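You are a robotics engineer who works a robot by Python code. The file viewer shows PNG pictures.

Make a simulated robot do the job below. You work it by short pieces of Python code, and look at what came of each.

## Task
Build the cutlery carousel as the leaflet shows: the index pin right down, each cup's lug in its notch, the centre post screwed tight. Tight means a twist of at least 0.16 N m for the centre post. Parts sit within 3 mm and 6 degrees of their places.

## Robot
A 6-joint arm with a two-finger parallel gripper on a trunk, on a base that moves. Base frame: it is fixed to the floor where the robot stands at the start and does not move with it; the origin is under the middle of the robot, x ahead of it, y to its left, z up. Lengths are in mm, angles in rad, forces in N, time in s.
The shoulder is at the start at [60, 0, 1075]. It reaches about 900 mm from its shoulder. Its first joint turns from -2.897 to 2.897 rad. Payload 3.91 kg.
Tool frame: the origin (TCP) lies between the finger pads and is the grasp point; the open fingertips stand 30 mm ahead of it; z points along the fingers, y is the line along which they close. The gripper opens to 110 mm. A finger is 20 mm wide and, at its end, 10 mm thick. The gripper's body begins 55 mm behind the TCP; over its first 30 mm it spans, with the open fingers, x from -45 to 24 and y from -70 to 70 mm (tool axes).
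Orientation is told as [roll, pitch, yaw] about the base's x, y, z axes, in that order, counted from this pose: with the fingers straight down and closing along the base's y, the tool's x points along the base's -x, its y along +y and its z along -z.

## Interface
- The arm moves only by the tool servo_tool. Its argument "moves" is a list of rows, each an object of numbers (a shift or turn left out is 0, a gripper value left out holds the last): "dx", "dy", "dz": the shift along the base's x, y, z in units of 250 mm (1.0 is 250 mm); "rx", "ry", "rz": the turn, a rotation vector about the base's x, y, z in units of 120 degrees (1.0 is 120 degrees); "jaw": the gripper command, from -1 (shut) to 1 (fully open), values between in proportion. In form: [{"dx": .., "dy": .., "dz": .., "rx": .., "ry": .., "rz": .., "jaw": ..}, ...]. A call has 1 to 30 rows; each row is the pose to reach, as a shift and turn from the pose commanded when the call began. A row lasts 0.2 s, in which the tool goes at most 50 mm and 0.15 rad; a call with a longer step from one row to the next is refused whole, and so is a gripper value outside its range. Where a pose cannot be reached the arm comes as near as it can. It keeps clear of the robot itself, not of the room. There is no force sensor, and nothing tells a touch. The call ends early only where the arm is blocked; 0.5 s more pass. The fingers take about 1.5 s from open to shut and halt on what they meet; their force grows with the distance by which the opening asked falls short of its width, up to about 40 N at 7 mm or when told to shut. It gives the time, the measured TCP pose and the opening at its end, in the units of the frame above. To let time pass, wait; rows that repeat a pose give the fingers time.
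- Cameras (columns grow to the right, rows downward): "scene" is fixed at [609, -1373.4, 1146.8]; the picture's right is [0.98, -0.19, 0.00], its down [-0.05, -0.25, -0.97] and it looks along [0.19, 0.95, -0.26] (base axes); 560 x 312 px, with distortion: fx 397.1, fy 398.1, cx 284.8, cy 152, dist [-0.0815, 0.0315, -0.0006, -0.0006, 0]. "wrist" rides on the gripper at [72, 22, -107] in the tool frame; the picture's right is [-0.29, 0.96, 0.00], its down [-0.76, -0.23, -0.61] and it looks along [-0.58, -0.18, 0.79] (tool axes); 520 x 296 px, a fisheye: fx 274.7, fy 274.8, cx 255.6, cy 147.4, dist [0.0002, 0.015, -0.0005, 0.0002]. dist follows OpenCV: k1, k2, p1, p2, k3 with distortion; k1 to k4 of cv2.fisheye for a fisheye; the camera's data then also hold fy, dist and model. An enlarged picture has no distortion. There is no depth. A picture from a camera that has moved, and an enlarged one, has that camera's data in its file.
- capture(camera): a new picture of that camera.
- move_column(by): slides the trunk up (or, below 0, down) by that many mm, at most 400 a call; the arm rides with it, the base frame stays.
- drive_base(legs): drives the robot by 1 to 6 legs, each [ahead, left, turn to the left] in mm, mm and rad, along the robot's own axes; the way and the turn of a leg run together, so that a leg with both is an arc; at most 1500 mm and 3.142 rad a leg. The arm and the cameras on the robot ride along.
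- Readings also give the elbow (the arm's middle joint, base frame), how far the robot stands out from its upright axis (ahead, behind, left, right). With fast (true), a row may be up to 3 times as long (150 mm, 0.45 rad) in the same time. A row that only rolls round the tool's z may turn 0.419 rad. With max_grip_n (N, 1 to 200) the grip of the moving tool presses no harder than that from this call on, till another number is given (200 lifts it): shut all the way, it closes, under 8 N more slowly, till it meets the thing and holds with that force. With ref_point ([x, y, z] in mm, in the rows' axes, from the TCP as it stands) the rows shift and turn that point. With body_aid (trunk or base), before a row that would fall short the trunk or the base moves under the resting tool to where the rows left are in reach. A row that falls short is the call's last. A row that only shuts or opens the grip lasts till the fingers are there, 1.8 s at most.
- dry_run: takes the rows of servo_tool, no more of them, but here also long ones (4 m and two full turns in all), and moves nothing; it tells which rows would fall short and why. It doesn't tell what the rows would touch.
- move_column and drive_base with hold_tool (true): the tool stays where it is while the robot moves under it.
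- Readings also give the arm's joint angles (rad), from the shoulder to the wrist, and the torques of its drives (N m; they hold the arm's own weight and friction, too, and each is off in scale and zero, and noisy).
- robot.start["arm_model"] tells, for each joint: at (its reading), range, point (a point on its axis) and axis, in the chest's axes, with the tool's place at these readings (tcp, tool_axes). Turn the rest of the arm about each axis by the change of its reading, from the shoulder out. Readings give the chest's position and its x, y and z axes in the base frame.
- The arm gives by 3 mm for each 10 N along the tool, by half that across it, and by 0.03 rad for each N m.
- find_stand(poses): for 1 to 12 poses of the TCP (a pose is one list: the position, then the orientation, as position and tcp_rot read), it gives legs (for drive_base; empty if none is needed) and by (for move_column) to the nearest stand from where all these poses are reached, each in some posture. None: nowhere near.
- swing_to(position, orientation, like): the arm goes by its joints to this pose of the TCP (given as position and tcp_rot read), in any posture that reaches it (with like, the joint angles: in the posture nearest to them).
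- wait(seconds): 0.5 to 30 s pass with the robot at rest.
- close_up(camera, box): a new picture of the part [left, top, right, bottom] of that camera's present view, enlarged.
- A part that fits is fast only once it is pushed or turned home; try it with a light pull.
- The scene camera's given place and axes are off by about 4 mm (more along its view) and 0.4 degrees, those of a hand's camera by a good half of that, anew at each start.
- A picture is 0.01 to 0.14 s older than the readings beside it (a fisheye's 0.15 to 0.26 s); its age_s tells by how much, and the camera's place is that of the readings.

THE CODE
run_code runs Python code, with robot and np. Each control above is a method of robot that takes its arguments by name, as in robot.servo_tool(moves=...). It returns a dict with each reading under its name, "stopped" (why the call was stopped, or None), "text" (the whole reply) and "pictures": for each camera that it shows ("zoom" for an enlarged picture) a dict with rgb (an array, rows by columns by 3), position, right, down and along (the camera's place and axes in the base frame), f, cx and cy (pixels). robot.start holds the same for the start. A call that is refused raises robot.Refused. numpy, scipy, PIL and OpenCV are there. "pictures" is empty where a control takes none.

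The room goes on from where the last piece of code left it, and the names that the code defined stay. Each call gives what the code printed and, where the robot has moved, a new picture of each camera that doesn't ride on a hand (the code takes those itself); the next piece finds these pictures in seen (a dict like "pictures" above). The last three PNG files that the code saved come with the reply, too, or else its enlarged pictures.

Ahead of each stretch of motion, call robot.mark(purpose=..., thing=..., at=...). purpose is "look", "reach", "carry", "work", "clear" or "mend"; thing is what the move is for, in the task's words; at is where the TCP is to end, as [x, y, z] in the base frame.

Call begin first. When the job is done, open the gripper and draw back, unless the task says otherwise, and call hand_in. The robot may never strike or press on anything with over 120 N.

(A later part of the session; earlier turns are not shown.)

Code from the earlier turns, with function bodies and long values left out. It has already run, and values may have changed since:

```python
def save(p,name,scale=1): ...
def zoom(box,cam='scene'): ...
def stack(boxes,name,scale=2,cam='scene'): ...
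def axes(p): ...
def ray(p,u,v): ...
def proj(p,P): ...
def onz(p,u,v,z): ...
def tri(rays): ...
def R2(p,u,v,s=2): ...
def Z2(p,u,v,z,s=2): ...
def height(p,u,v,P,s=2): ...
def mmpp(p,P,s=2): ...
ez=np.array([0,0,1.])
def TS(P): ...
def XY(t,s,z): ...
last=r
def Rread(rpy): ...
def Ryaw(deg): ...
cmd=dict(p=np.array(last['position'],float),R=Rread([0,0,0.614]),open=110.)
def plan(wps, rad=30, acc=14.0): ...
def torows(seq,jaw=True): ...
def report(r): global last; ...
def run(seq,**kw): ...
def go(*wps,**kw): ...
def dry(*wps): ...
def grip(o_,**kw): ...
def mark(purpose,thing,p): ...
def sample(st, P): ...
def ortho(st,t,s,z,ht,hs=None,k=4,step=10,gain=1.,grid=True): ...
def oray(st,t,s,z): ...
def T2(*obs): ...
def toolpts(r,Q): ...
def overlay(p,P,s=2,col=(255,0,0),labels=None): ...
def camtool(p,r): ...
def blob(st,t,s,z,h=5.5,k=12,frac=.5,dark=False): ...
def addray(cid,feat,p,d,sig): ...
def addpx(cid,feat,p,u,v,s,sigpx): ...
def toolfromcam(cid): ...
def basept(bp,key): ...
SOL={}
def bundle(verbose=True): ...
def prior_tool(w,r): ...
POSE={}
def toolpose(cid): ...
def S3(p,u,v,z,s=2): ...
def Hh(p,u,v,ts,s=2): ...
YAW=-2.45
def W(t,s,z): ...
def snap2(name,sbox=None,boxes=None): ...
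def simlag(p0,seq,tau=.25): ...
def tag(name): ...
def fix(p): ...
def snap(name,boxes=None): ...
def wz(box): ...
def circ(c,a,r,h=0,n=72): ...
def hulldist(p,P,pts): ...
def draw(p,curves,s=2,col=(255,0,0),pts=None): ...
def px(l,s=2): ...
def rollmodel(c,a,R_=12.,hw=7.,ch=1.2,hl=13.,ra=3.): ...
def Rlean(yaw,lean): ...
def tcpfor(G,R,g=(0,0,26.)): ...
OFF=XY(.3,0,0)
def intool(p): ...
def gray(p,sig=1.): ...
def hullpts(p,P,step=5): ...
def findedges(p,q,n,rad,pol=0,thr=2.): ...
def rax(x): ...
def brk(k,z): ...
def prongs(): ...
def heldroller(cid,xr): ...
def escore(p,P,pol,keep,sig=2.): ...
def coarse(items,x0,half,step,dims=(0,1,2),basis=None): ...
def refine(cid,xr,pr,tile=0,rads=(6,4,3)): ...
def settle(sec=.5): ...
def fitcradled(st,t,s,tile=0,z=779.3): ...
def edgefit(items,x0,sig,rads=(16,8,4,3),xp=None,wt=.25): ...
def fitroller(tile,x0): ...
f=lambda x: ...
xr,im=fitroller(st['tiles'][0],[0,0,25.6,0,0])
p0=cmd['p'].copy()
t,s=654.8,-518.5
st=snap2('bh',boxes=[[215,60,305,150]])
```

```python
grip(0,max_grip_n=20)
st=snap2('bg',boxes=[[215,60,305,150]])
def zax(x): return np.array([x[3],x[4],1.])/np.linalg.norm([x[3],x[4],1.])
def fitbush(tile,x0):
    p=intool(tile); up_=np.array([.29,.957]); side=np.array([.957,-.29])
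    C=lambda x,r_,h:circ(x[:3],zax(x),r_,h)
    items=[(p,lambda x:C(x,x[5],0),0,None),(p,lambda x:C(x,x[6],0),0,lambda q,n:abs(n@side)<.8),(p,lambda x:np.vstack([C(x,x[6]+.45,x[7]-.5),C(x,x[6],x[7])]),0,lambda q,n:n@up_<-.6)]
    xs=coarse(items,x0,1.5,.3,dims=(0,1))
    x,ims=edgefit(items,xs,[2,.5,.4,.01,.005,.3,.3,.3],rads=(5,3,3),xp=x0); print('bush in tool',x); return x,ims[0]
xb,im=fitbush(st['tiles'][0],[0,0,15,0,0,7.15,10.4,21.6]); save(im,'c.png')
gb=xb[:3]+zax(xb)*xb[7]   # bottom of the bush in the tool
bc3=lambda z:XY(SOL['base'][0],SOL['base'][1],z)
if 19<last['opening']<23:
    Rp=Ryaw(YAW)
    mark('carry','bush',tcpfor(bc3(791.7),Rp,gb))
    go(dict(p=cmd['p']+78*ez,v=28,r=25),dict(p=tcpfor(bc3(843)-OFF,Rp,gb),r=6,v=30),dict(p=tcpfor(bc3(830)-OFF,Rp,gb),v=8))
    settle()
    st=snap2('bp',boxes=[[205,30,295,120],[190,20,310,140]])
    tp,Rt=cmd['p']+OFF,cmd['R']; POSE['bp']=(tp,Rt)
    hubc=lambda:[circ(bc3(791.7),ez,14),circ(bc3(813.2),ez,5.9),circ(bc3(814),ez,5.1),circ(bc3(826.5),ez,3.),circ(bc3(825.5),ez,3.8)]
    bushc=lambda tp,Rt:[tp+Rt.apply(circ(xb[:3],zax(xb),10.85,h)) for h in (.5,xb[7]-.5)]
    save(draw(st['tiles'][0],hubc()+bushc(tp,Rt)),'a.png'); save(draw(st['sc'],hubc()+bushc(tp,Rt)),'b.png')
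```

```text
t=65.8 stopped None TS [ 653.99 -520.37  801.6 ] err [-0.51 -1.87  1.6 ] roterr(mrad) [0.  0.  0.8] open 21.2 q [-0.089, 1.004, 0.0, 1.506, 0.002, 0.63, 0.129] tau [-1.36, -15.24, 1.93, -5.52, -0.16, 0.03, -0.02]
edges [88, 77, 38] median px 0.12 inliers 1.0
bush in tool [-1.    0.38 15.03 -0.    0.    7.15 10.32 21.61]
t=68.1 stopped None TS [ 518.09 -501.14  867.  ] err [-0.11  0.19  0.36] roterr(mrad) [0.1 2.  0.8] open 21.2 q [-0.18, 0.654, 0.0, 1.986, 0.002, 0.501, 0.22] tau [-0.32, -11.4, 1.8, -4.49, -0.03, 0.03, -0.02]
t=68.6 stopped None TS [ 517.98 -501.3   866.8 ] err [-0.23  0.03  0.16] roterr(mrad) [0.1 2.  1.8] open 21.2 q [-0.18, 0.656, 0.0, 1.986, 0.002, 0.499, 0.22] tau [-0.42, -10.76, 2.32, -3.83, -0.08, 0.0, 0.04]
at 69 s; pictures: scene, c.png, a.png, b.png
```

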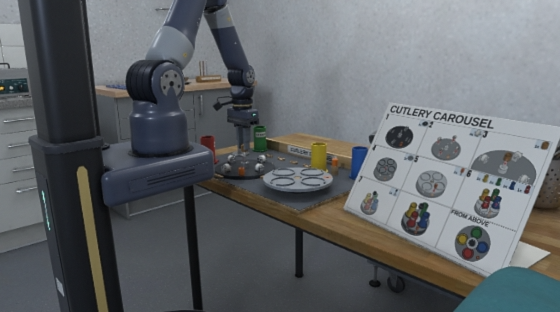

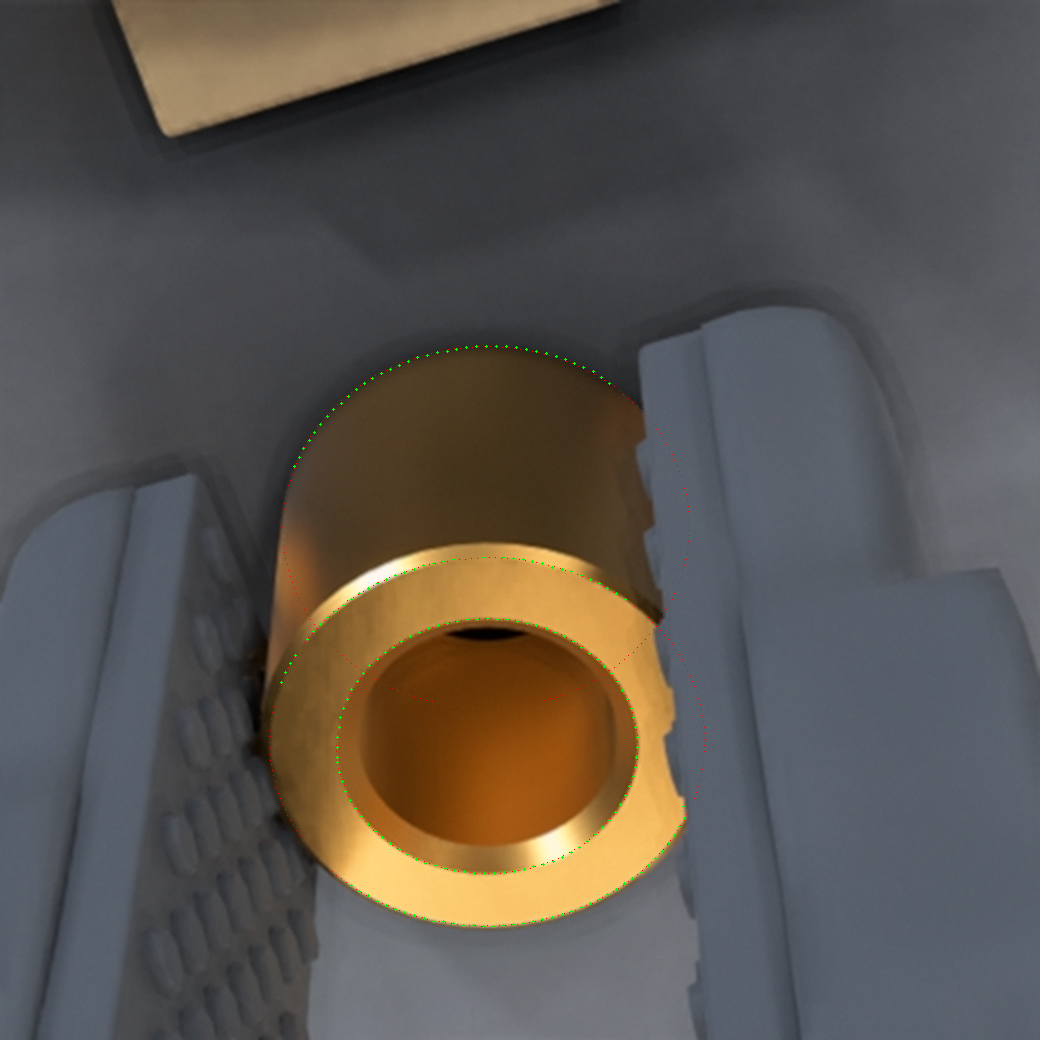

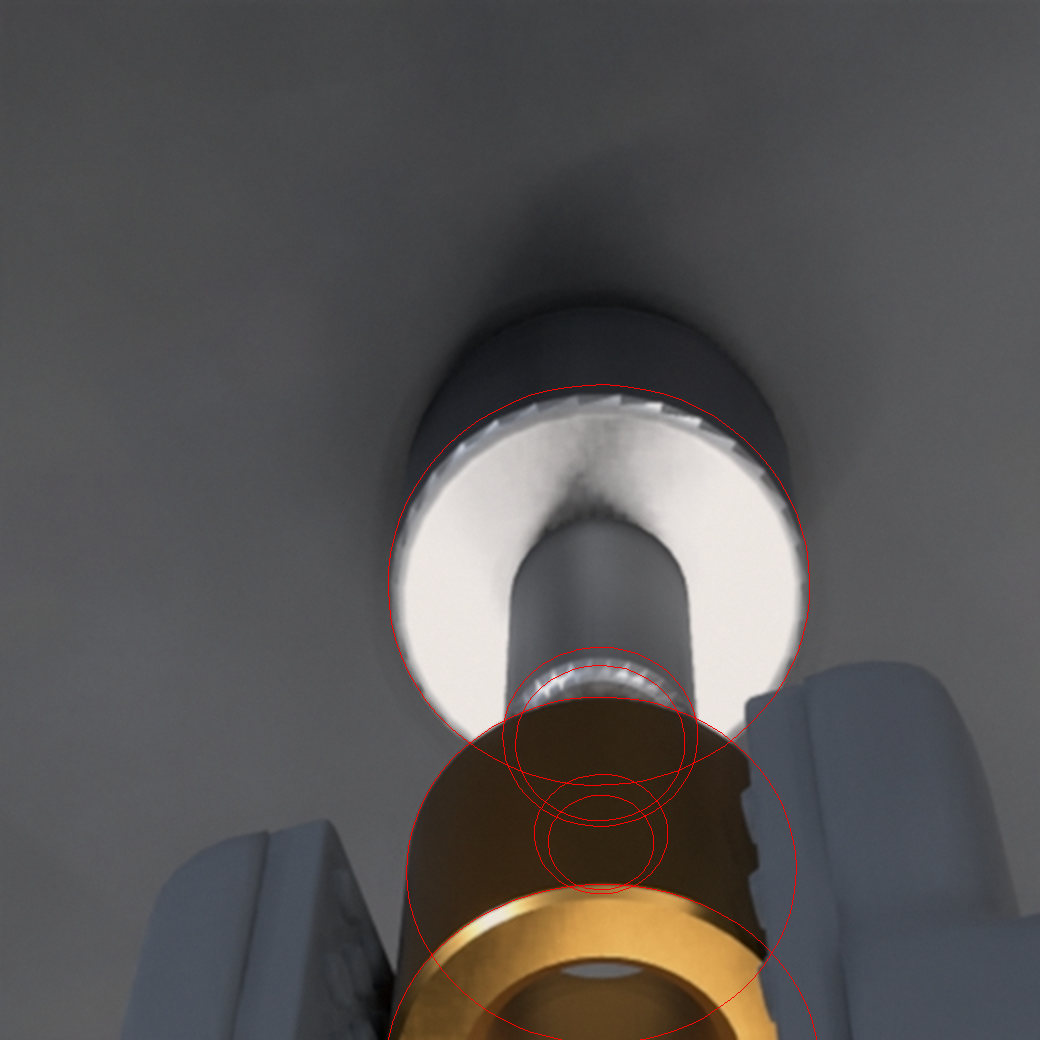

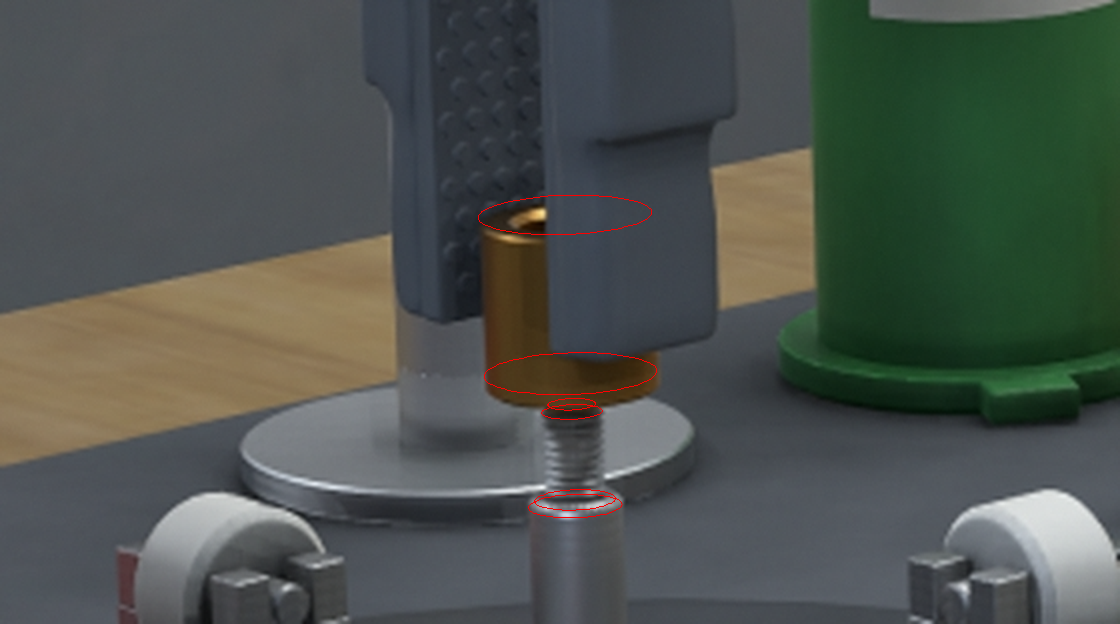

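```python
p0=cmd['p'].copy()
go(dict(p=p0-11*ez,v=8,r=0),dict(p=p0-19*ez,v=4,r=0),dict(p=p0-38*ez,v=7))
settle()
st=snap2('bq',boxes=[[215,60,305,150]])
save(st['tiles'][0],'a.png',2); save(st['sc'],'b.png',2)
```

```text
t=70.4 stopped None TS [ 517.6  -502.01  830.9 ] err [-0.61 -0.68  2.26] roterr(mrad) [ 1.  -1.  -1.2] open 21.2 q [-0.182, 0.768, 0.0, 1.979, 0.0, 0.393, 0.222] tau [-1.79, -10.54, 1.95, -1.42, 0.01, 0.2, 0.01]
t=70.9 stopped None TS [ 517.35 -501.84  830.9 ] err [-0.85 -0.51  2.26] roterr(mrad) [ 1.  -1.  -1.2] open 21.2 q [-0.182, 0.768, 0.0, 1.981, 0.0, 0.393, 0.223] tau [-0.89, -10.45, 1.8, -2.51, 0.03, 0.17, 0.0]
at 71 s; pictures: scene, a.png, b.png
```

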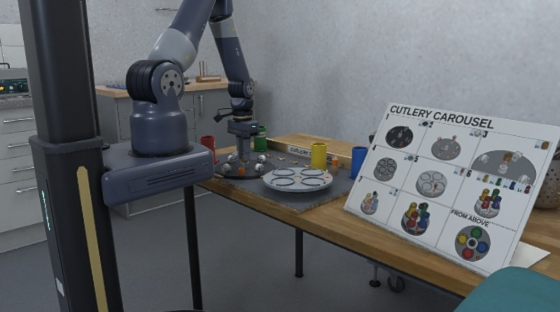

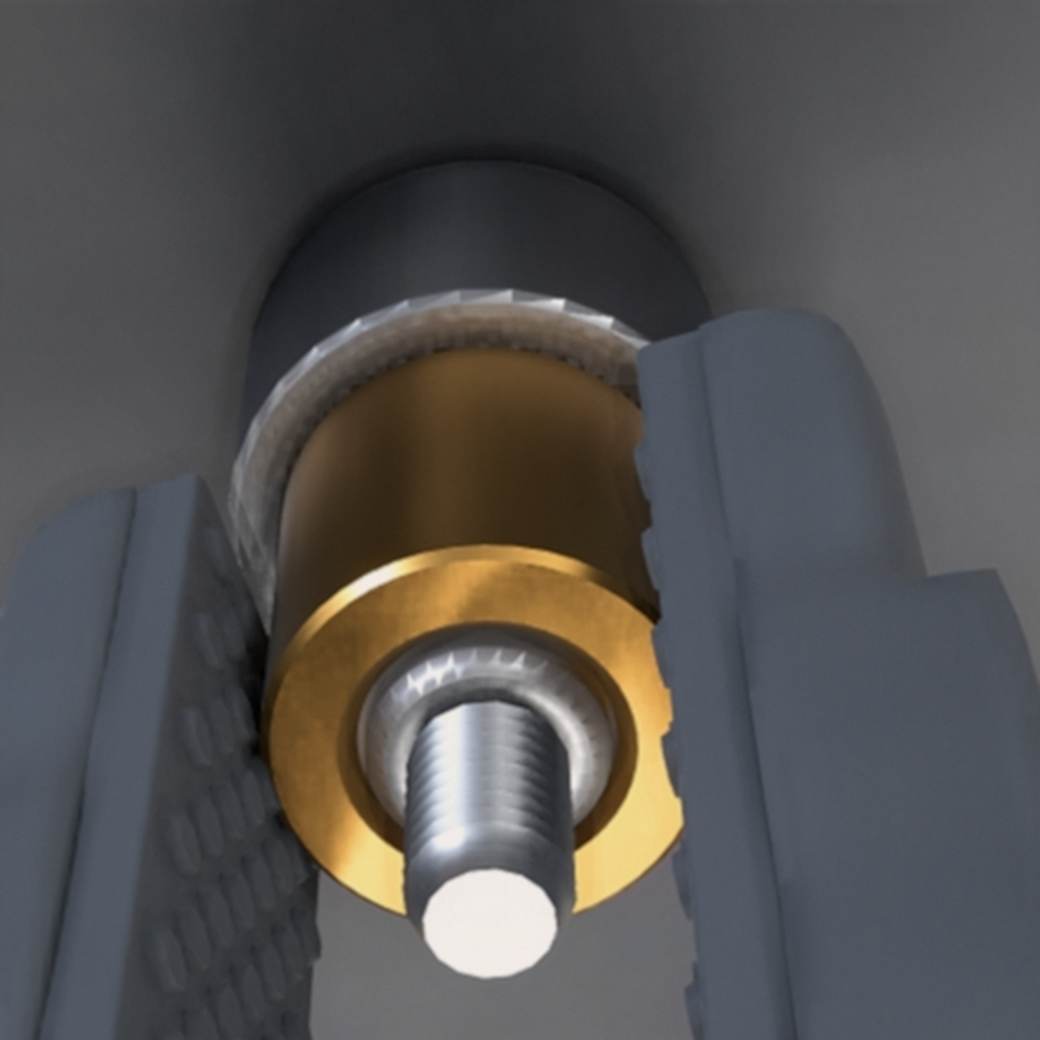

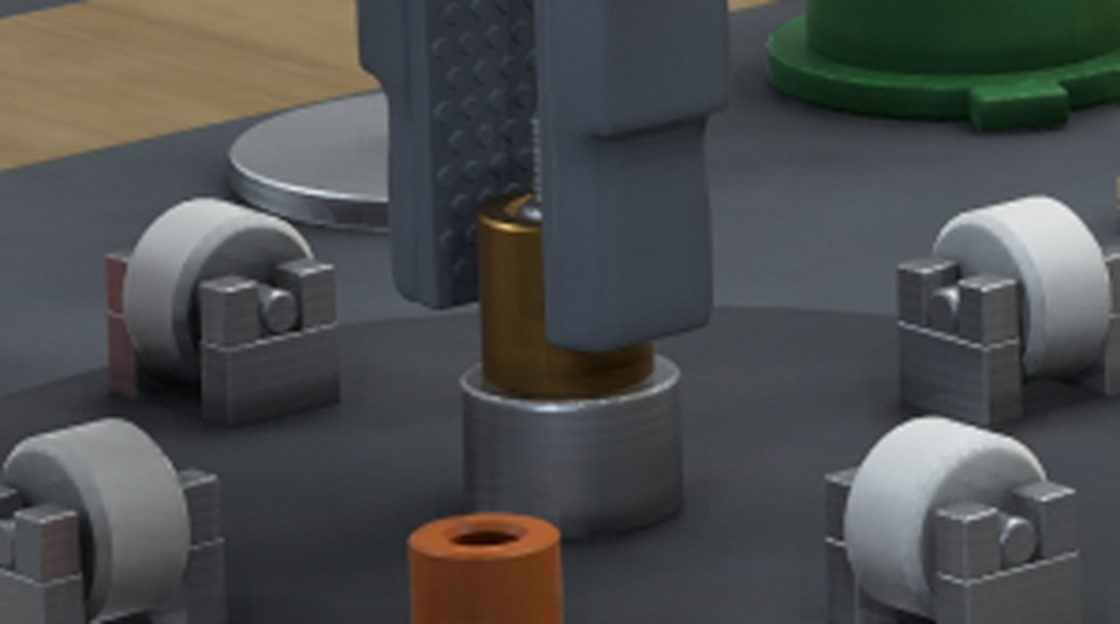

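```python
sP=zoom([260,164,336,204]); save(sP,'b.png',3)
sP1=zoom([278,168,318,190]); save(sP1,'c.png',2)
save(np.hstack([ortho('s1',509,-747,794.5,105,k=4),ortho('s2',509,-747,794.5,105,k=4)]),'a.png')
```

```text
at 71 s; pictures: b.png, c.png, a.png
```

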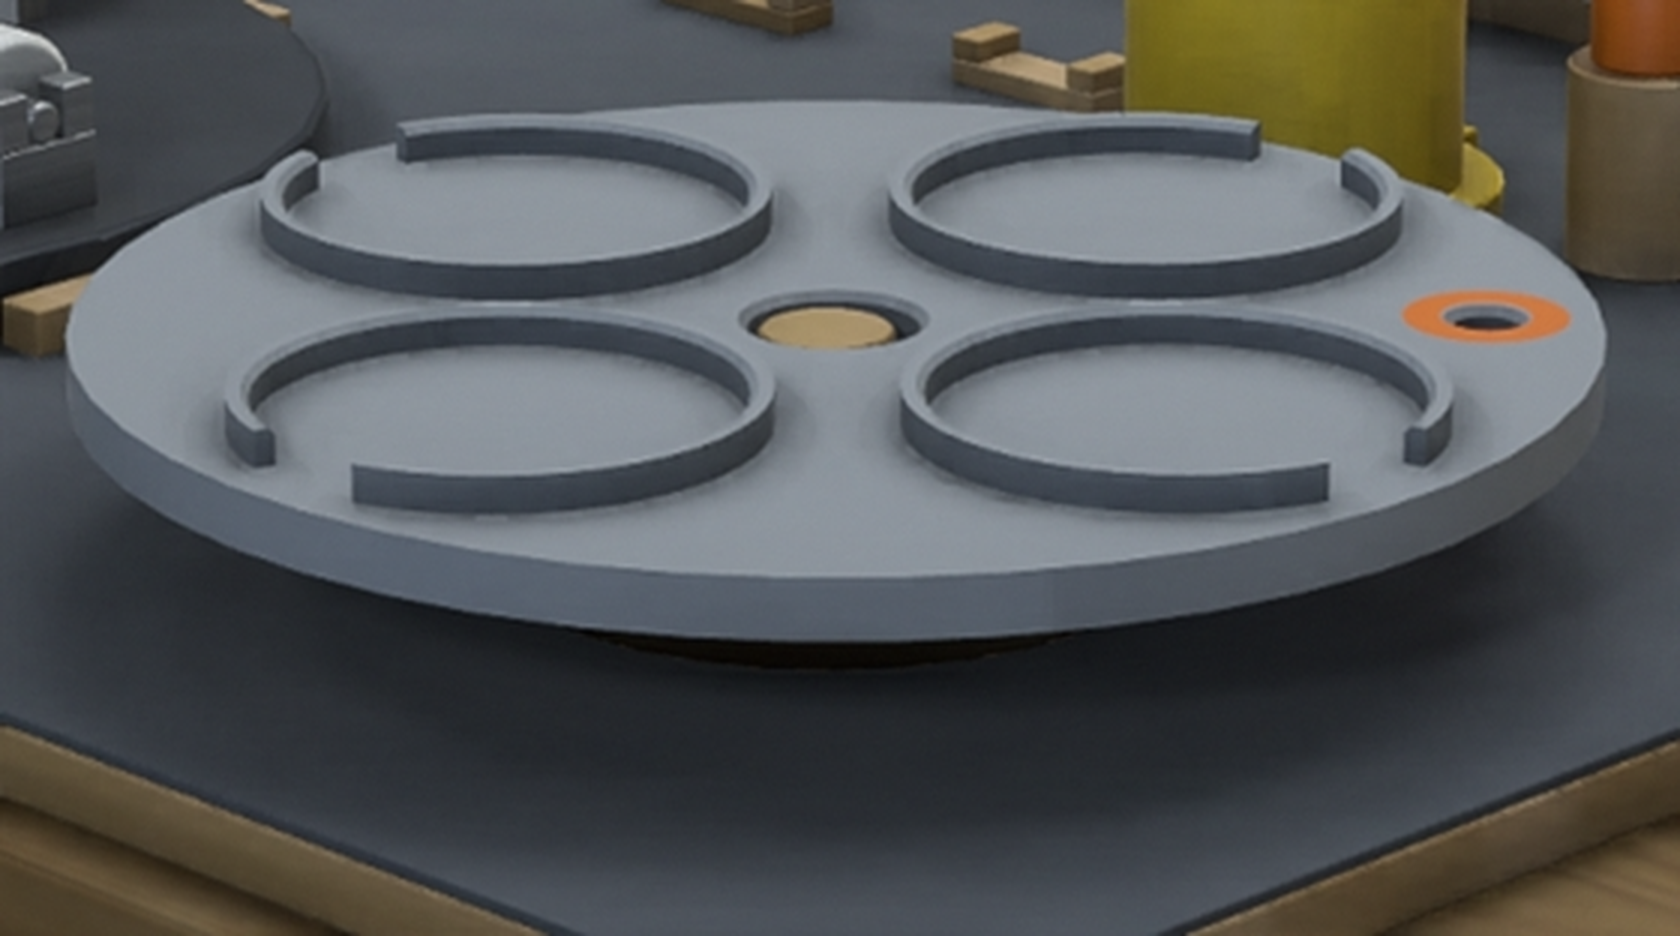

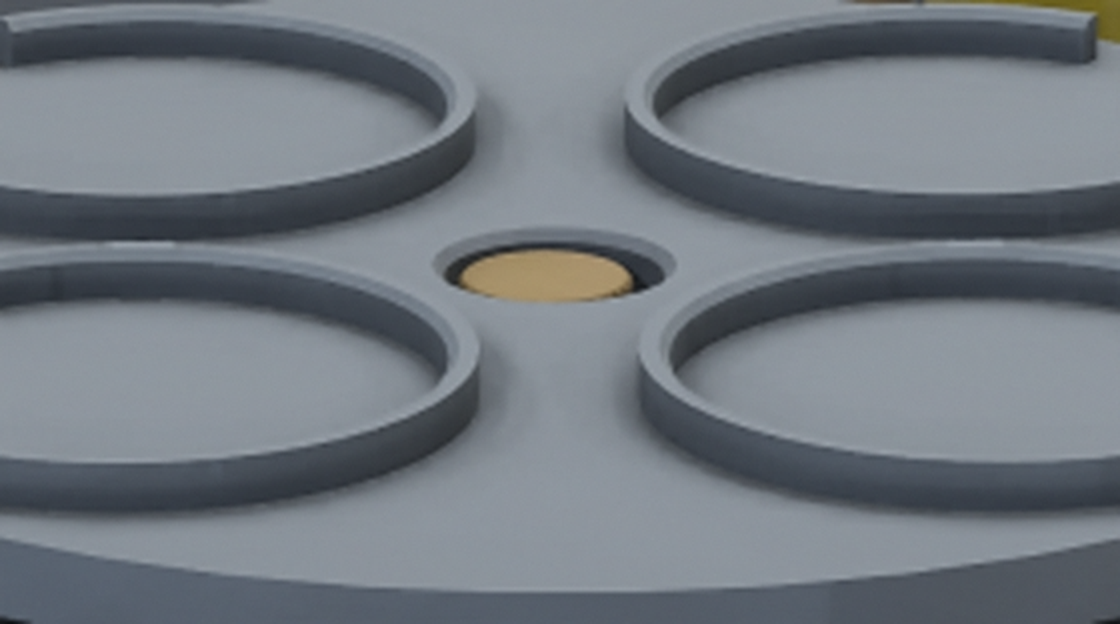

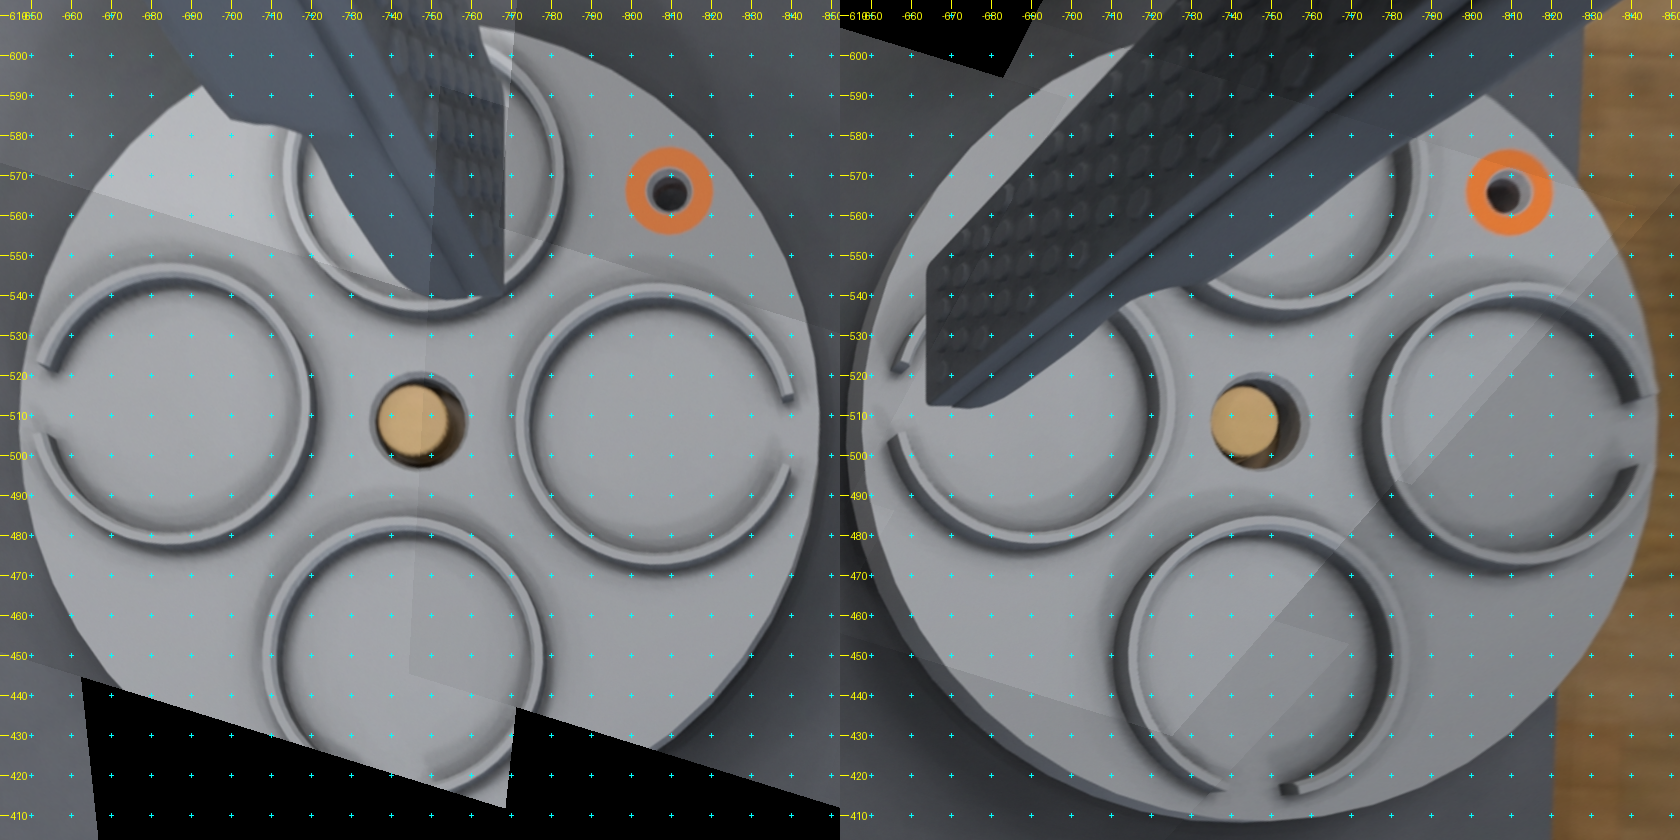

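```python
mark('clear','bush',cmd['p']+45*ez)
grip(40)
t,s=508.8,-747.0
mark('reach','platter',W(t,s,825.5))
go(dict(p=cmd['p']+46*ez,v=22,r=10),dict(p=W(t,s,868),open=76,v=40,r=15),dict(p=W(t,s,842),v=14,r=0),dict(p=W(t,s,826.5),v=6))
settle()
st=snap2('plh',sbox=[273,163,323,191],boxes=[[215,60,305,150],[290,50,380,140],[140,80,230,170],[170,0,270,90],[260,0,360,90],[60,120,160,215]])
tp,Rt=cmd['p']+OFF,cmd['R']; POSE['plh']=(tp,Rt)
def platc(c,yaw,z):
    out=[circ(XY(c[0],c[1],z),ez,100),circ(XY(c[0],c[1],z),ez,12.15),circ(XY(c[0],c[1],z-8),ez,100)]
    for k in range(4):
        a_=np.radians(yaw+90*k); cc=XY(c[0]+60*np.cos(a_),c[1]+60*np.sin(a_),z); out+=[circ(cc,ez,34.5,4.5),circ(cc,ez,31.5,0)]
    a_=np.radians(yaw-45); cc=XY(c[0]+84.7*np.cos(a_),c[1]+84.7*np.sin(a_),z); out+=[circ(cc,ez,11),circ(cc,ez,5.5)]
    return out
def tips(tp,Rt,o_): return [tp+Rt.apply([[10,sg*o_/2,30],[-10,sg*o_/2,30],[-10,sg*(o_/2+10),30],[10,sg*(o_/2+10),30]]) for sg in (1,-1)]
cv=platc((t,s),YAW,794.5)+tips(tp,Rt,76)
save(draw(st['sc'],cv,3),'a.png'); save(st['sc'],'b.png',3); save(np.hstack([draw(st['tiles'][k],cv,1) for k in (2,0,1)]),'c.png')
```

```text
t=71.7 stopped None TS [ 516.95 -502.41  828.1 ] err [-1.26 -1.08 -0.54] roterr(mrad) [-1.  -1.  -1.2] open 40.2 q [-0.182, 0.771, 0.0, 1.981, -0.002, 0.389, 0.223] tau [-0.35, -11.67, 2.13, -3.13, -0.02, 0.07, -0.02]
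t=74.8 stopped None TS [ 506.96 -748.8   826.9 ] err [-1.54 -1.8   0.4 ] roterr(mrad) [3.2 3.9 5.8] open 76.0 q [0.531, 0.817, 0.0, 1.857, 0.0, 0.473, -0.49] tau [-0.86, -12.82, 2.07, -3.71, -0.07, 0.01, 0.0]
t=75.3 stopped None TS [ 506.94 -748.66  827.4 ] err [-1.56 -1.66  0.9 ] roterr(mrad) [3.1 1.9 5.8] open 76.0 q [0.529, 0.815, 0.0, 1.859, 0.0, 0.473, -0.49] tau [-0.3, -12.8, 1.95, -3.45, -0.11, 0.05, 0.0]
at 75 s; pictures: scene, a.png, b.png, c.png
```

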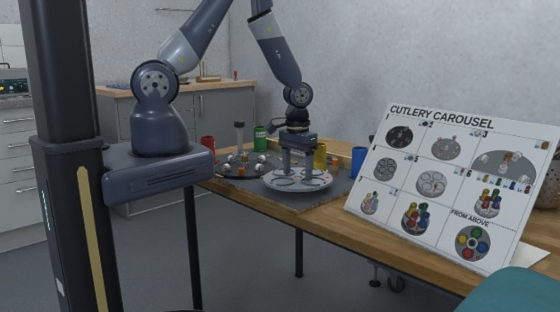

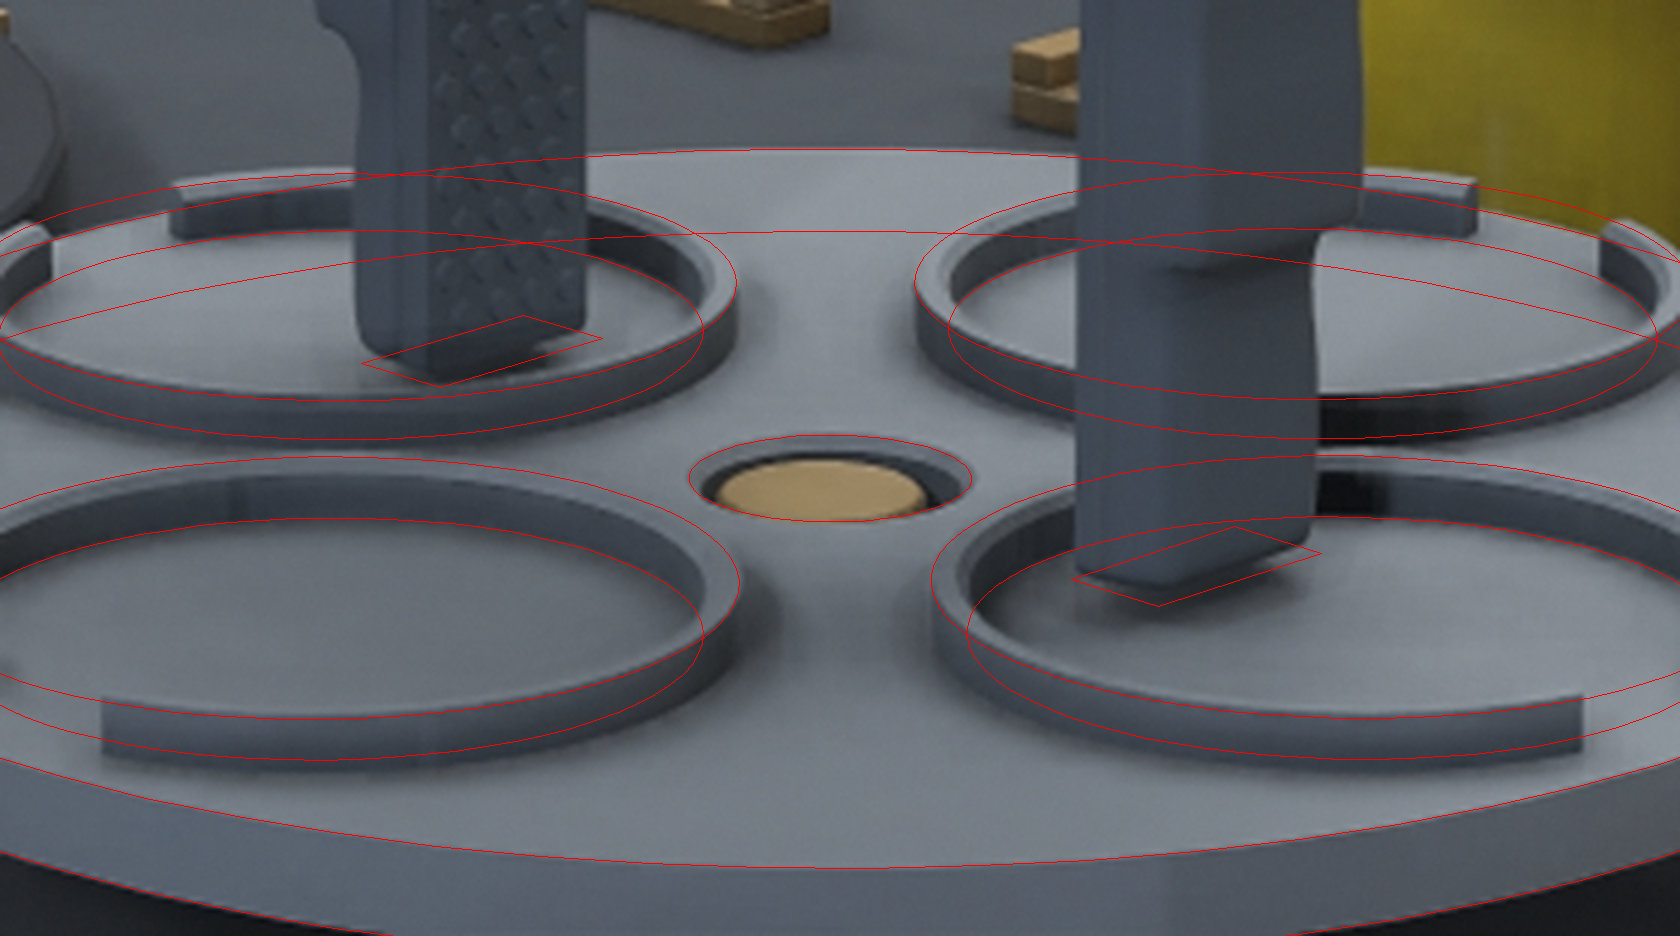

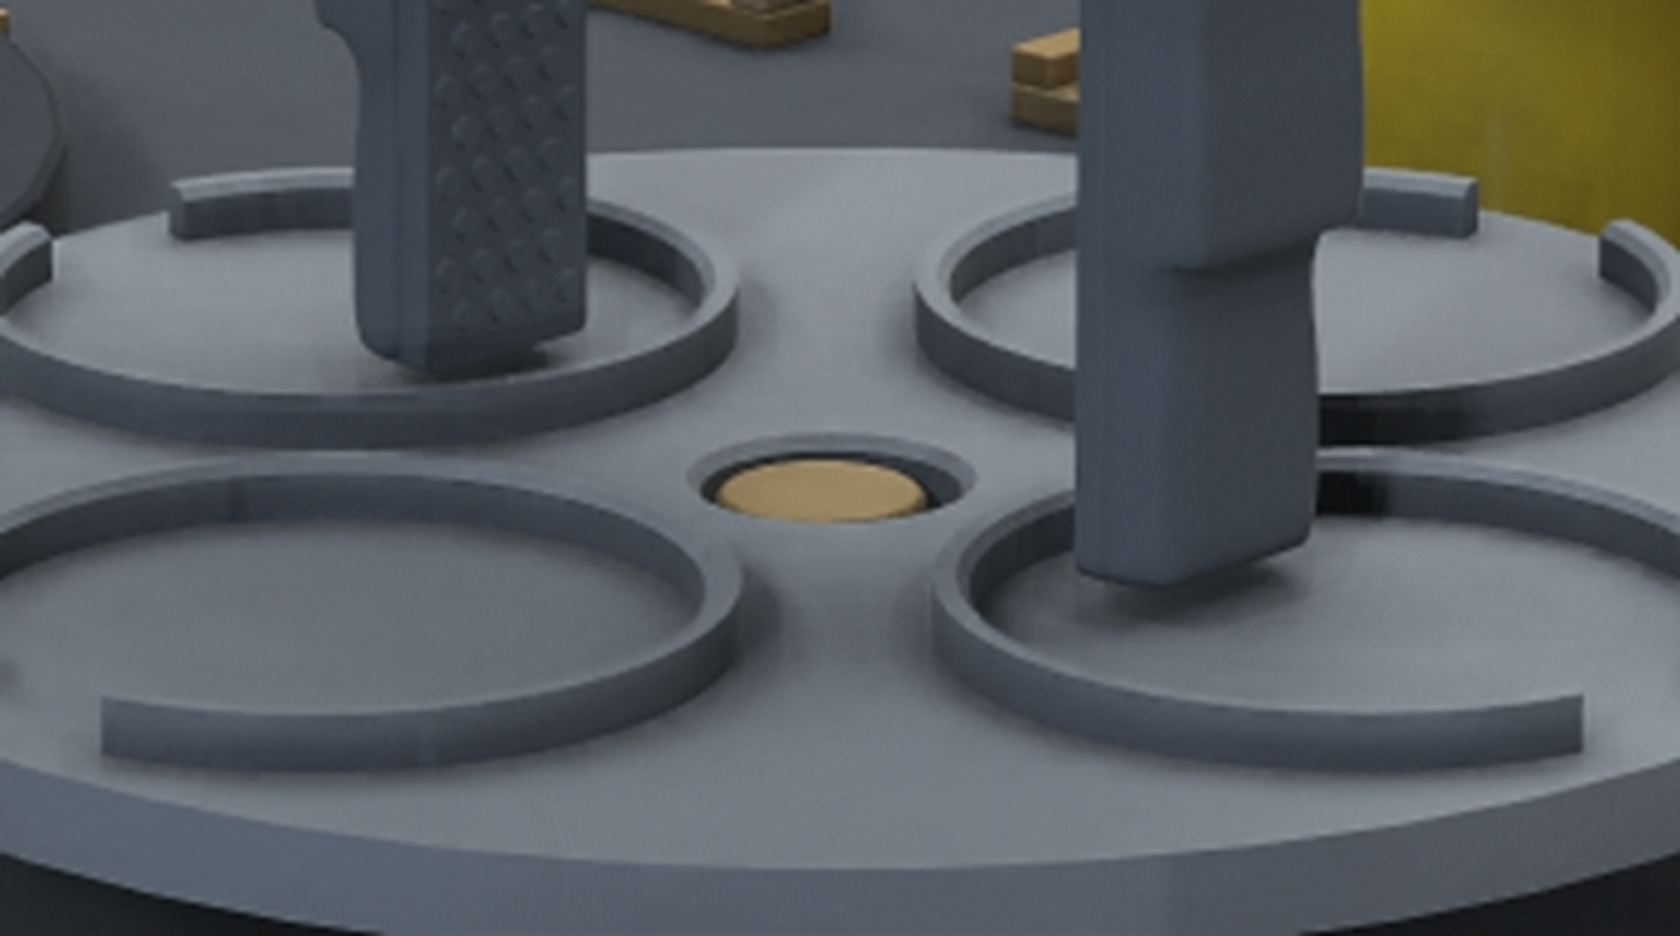

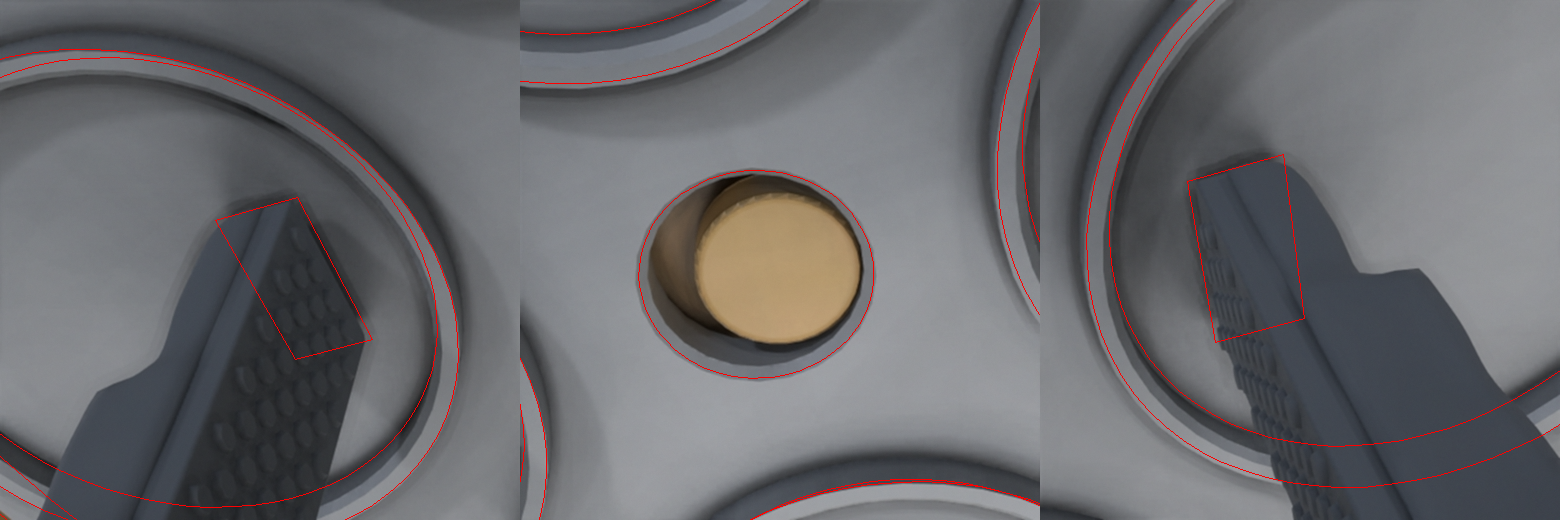

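```python
go(dict(p=cmd['p']-2.6*ez,v=3))
grip(0,max_grip_n=35)
PB=[[215,60,305,150],[290,50,380,140],[140,80,230,170],[60,120,160,215]]
st=snap2('plg',sbox=[273,163,323,191],boxes=PB)
tp,Rt=cmd['p']+OFF,cmd['R']; POSE['plg']=(tp,Rt)
cv=platc((t,s),YAW,794.5)+tips(tp,Rt,last['opening'])
save(draw(st['sc'],cv,3),'a.png'); save(np.hstack([draw(st['tiles'][k],cv,1) for k in (2,0,1)]),'c.png')
```

```text
t=76.3 stopped None TS [ 508.12 -748.02  824.8 ] err [-0.38 -1.02  0.9 ] roterr(mrad) [2.1 1.9 5.8] open 76.1 q [0.527, 0.822, 0.0, 1.859, -0.002, 0.463, -0.487] tau [-2.07, -10.89, 1.88, -2.45, 0.07, 0.09, 0.06]
t=77.9 stopped None TS [ 508.12 -748.02  824.9 ] err [-0.38 -1.02  1.  ] roterr(mrad) [ 1.1  2.  -2.2] open 58.3 q [0.527, 0.82, 0.0, 1.861, -0.002, 0.461, -0.482] tau [-1.62, -11.19, 2.24, -2.09, 0.06, 0.21, -0.04]
at 78 s; pictures: scene, a.png, c.png
```

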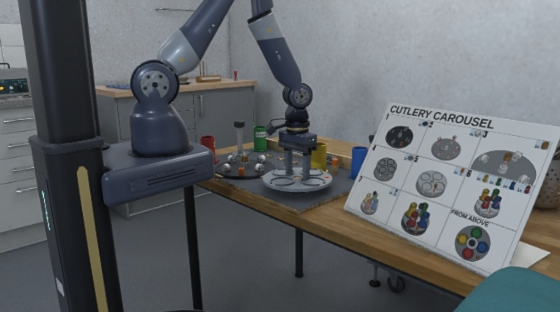

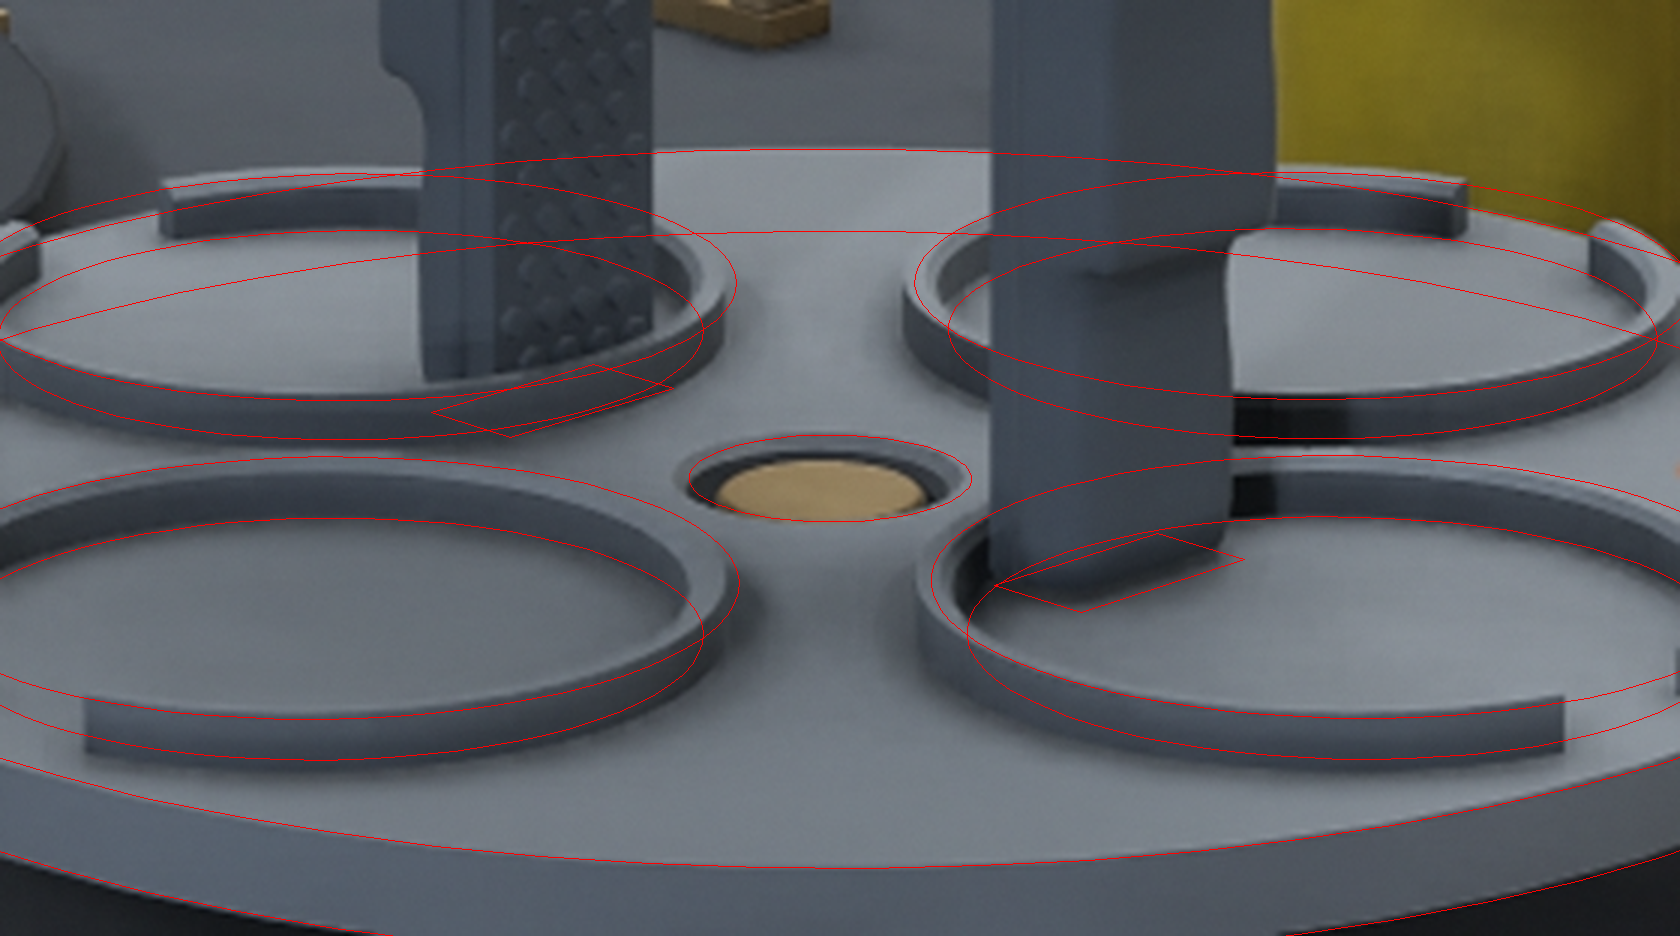

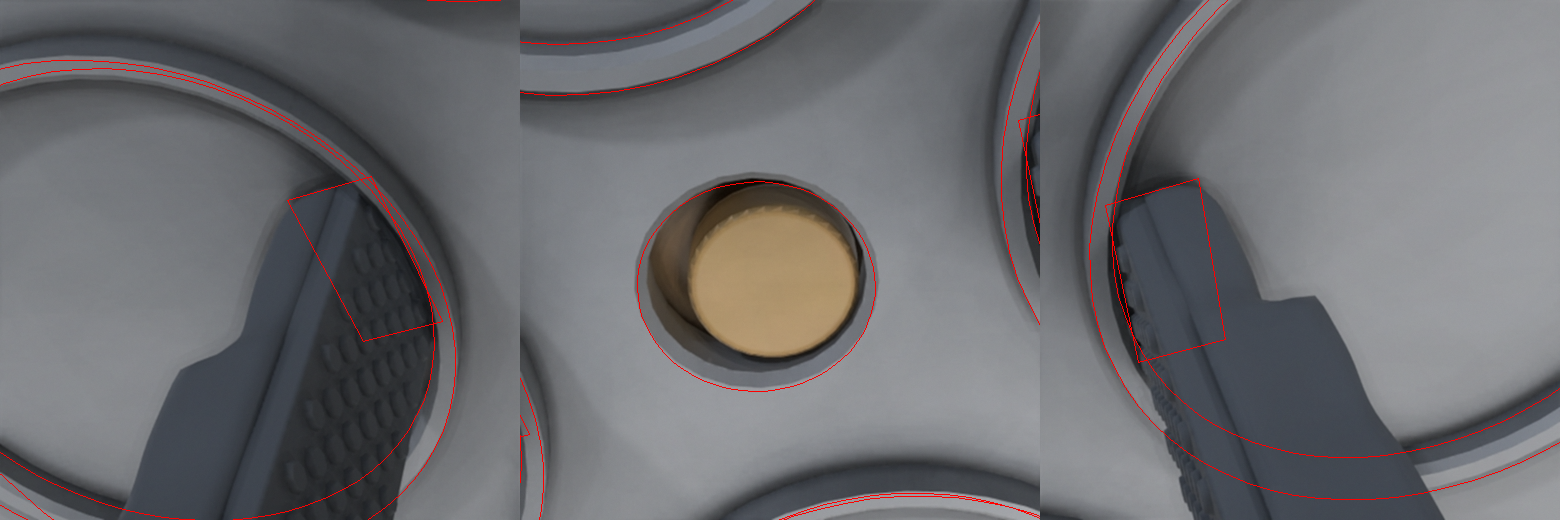

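```python
mark('carry','platter',bc3(838))
go(dict(p=cmd['p']+7.5*ez,v=4))
st=snap2('pll',sbox=[258,160,338,204],boxes=PB)
tp,Rt=cmd['p']+OFF,cmd['R']; POSE['pll']=(tp,Rt)
cv=platc((t-.3,s+.9),YAW,801.2)
save(draw(st['sc'],cv,3),'a.png'); save(np.hstack([draw(st['tiles'][k],cv,1) for k in (2,0,1)]),'c.png')
```

```text
t=78.8 stopped None TS [ 507.3  -746.59  831.  ] err [-1.2   0.41 -0.4 ] roterr(mrad) [ 1.1  3.  -2.2] open 58.3 q [0.527, 0.805, 0.0, 1.862, -0.002, 0.476, -0.482] tau [-0.4, -13.8, 1.94, -3.96, -0.21, 0.05, 0.02]
at 79 s; pictures: scene, a.png, c.png
```

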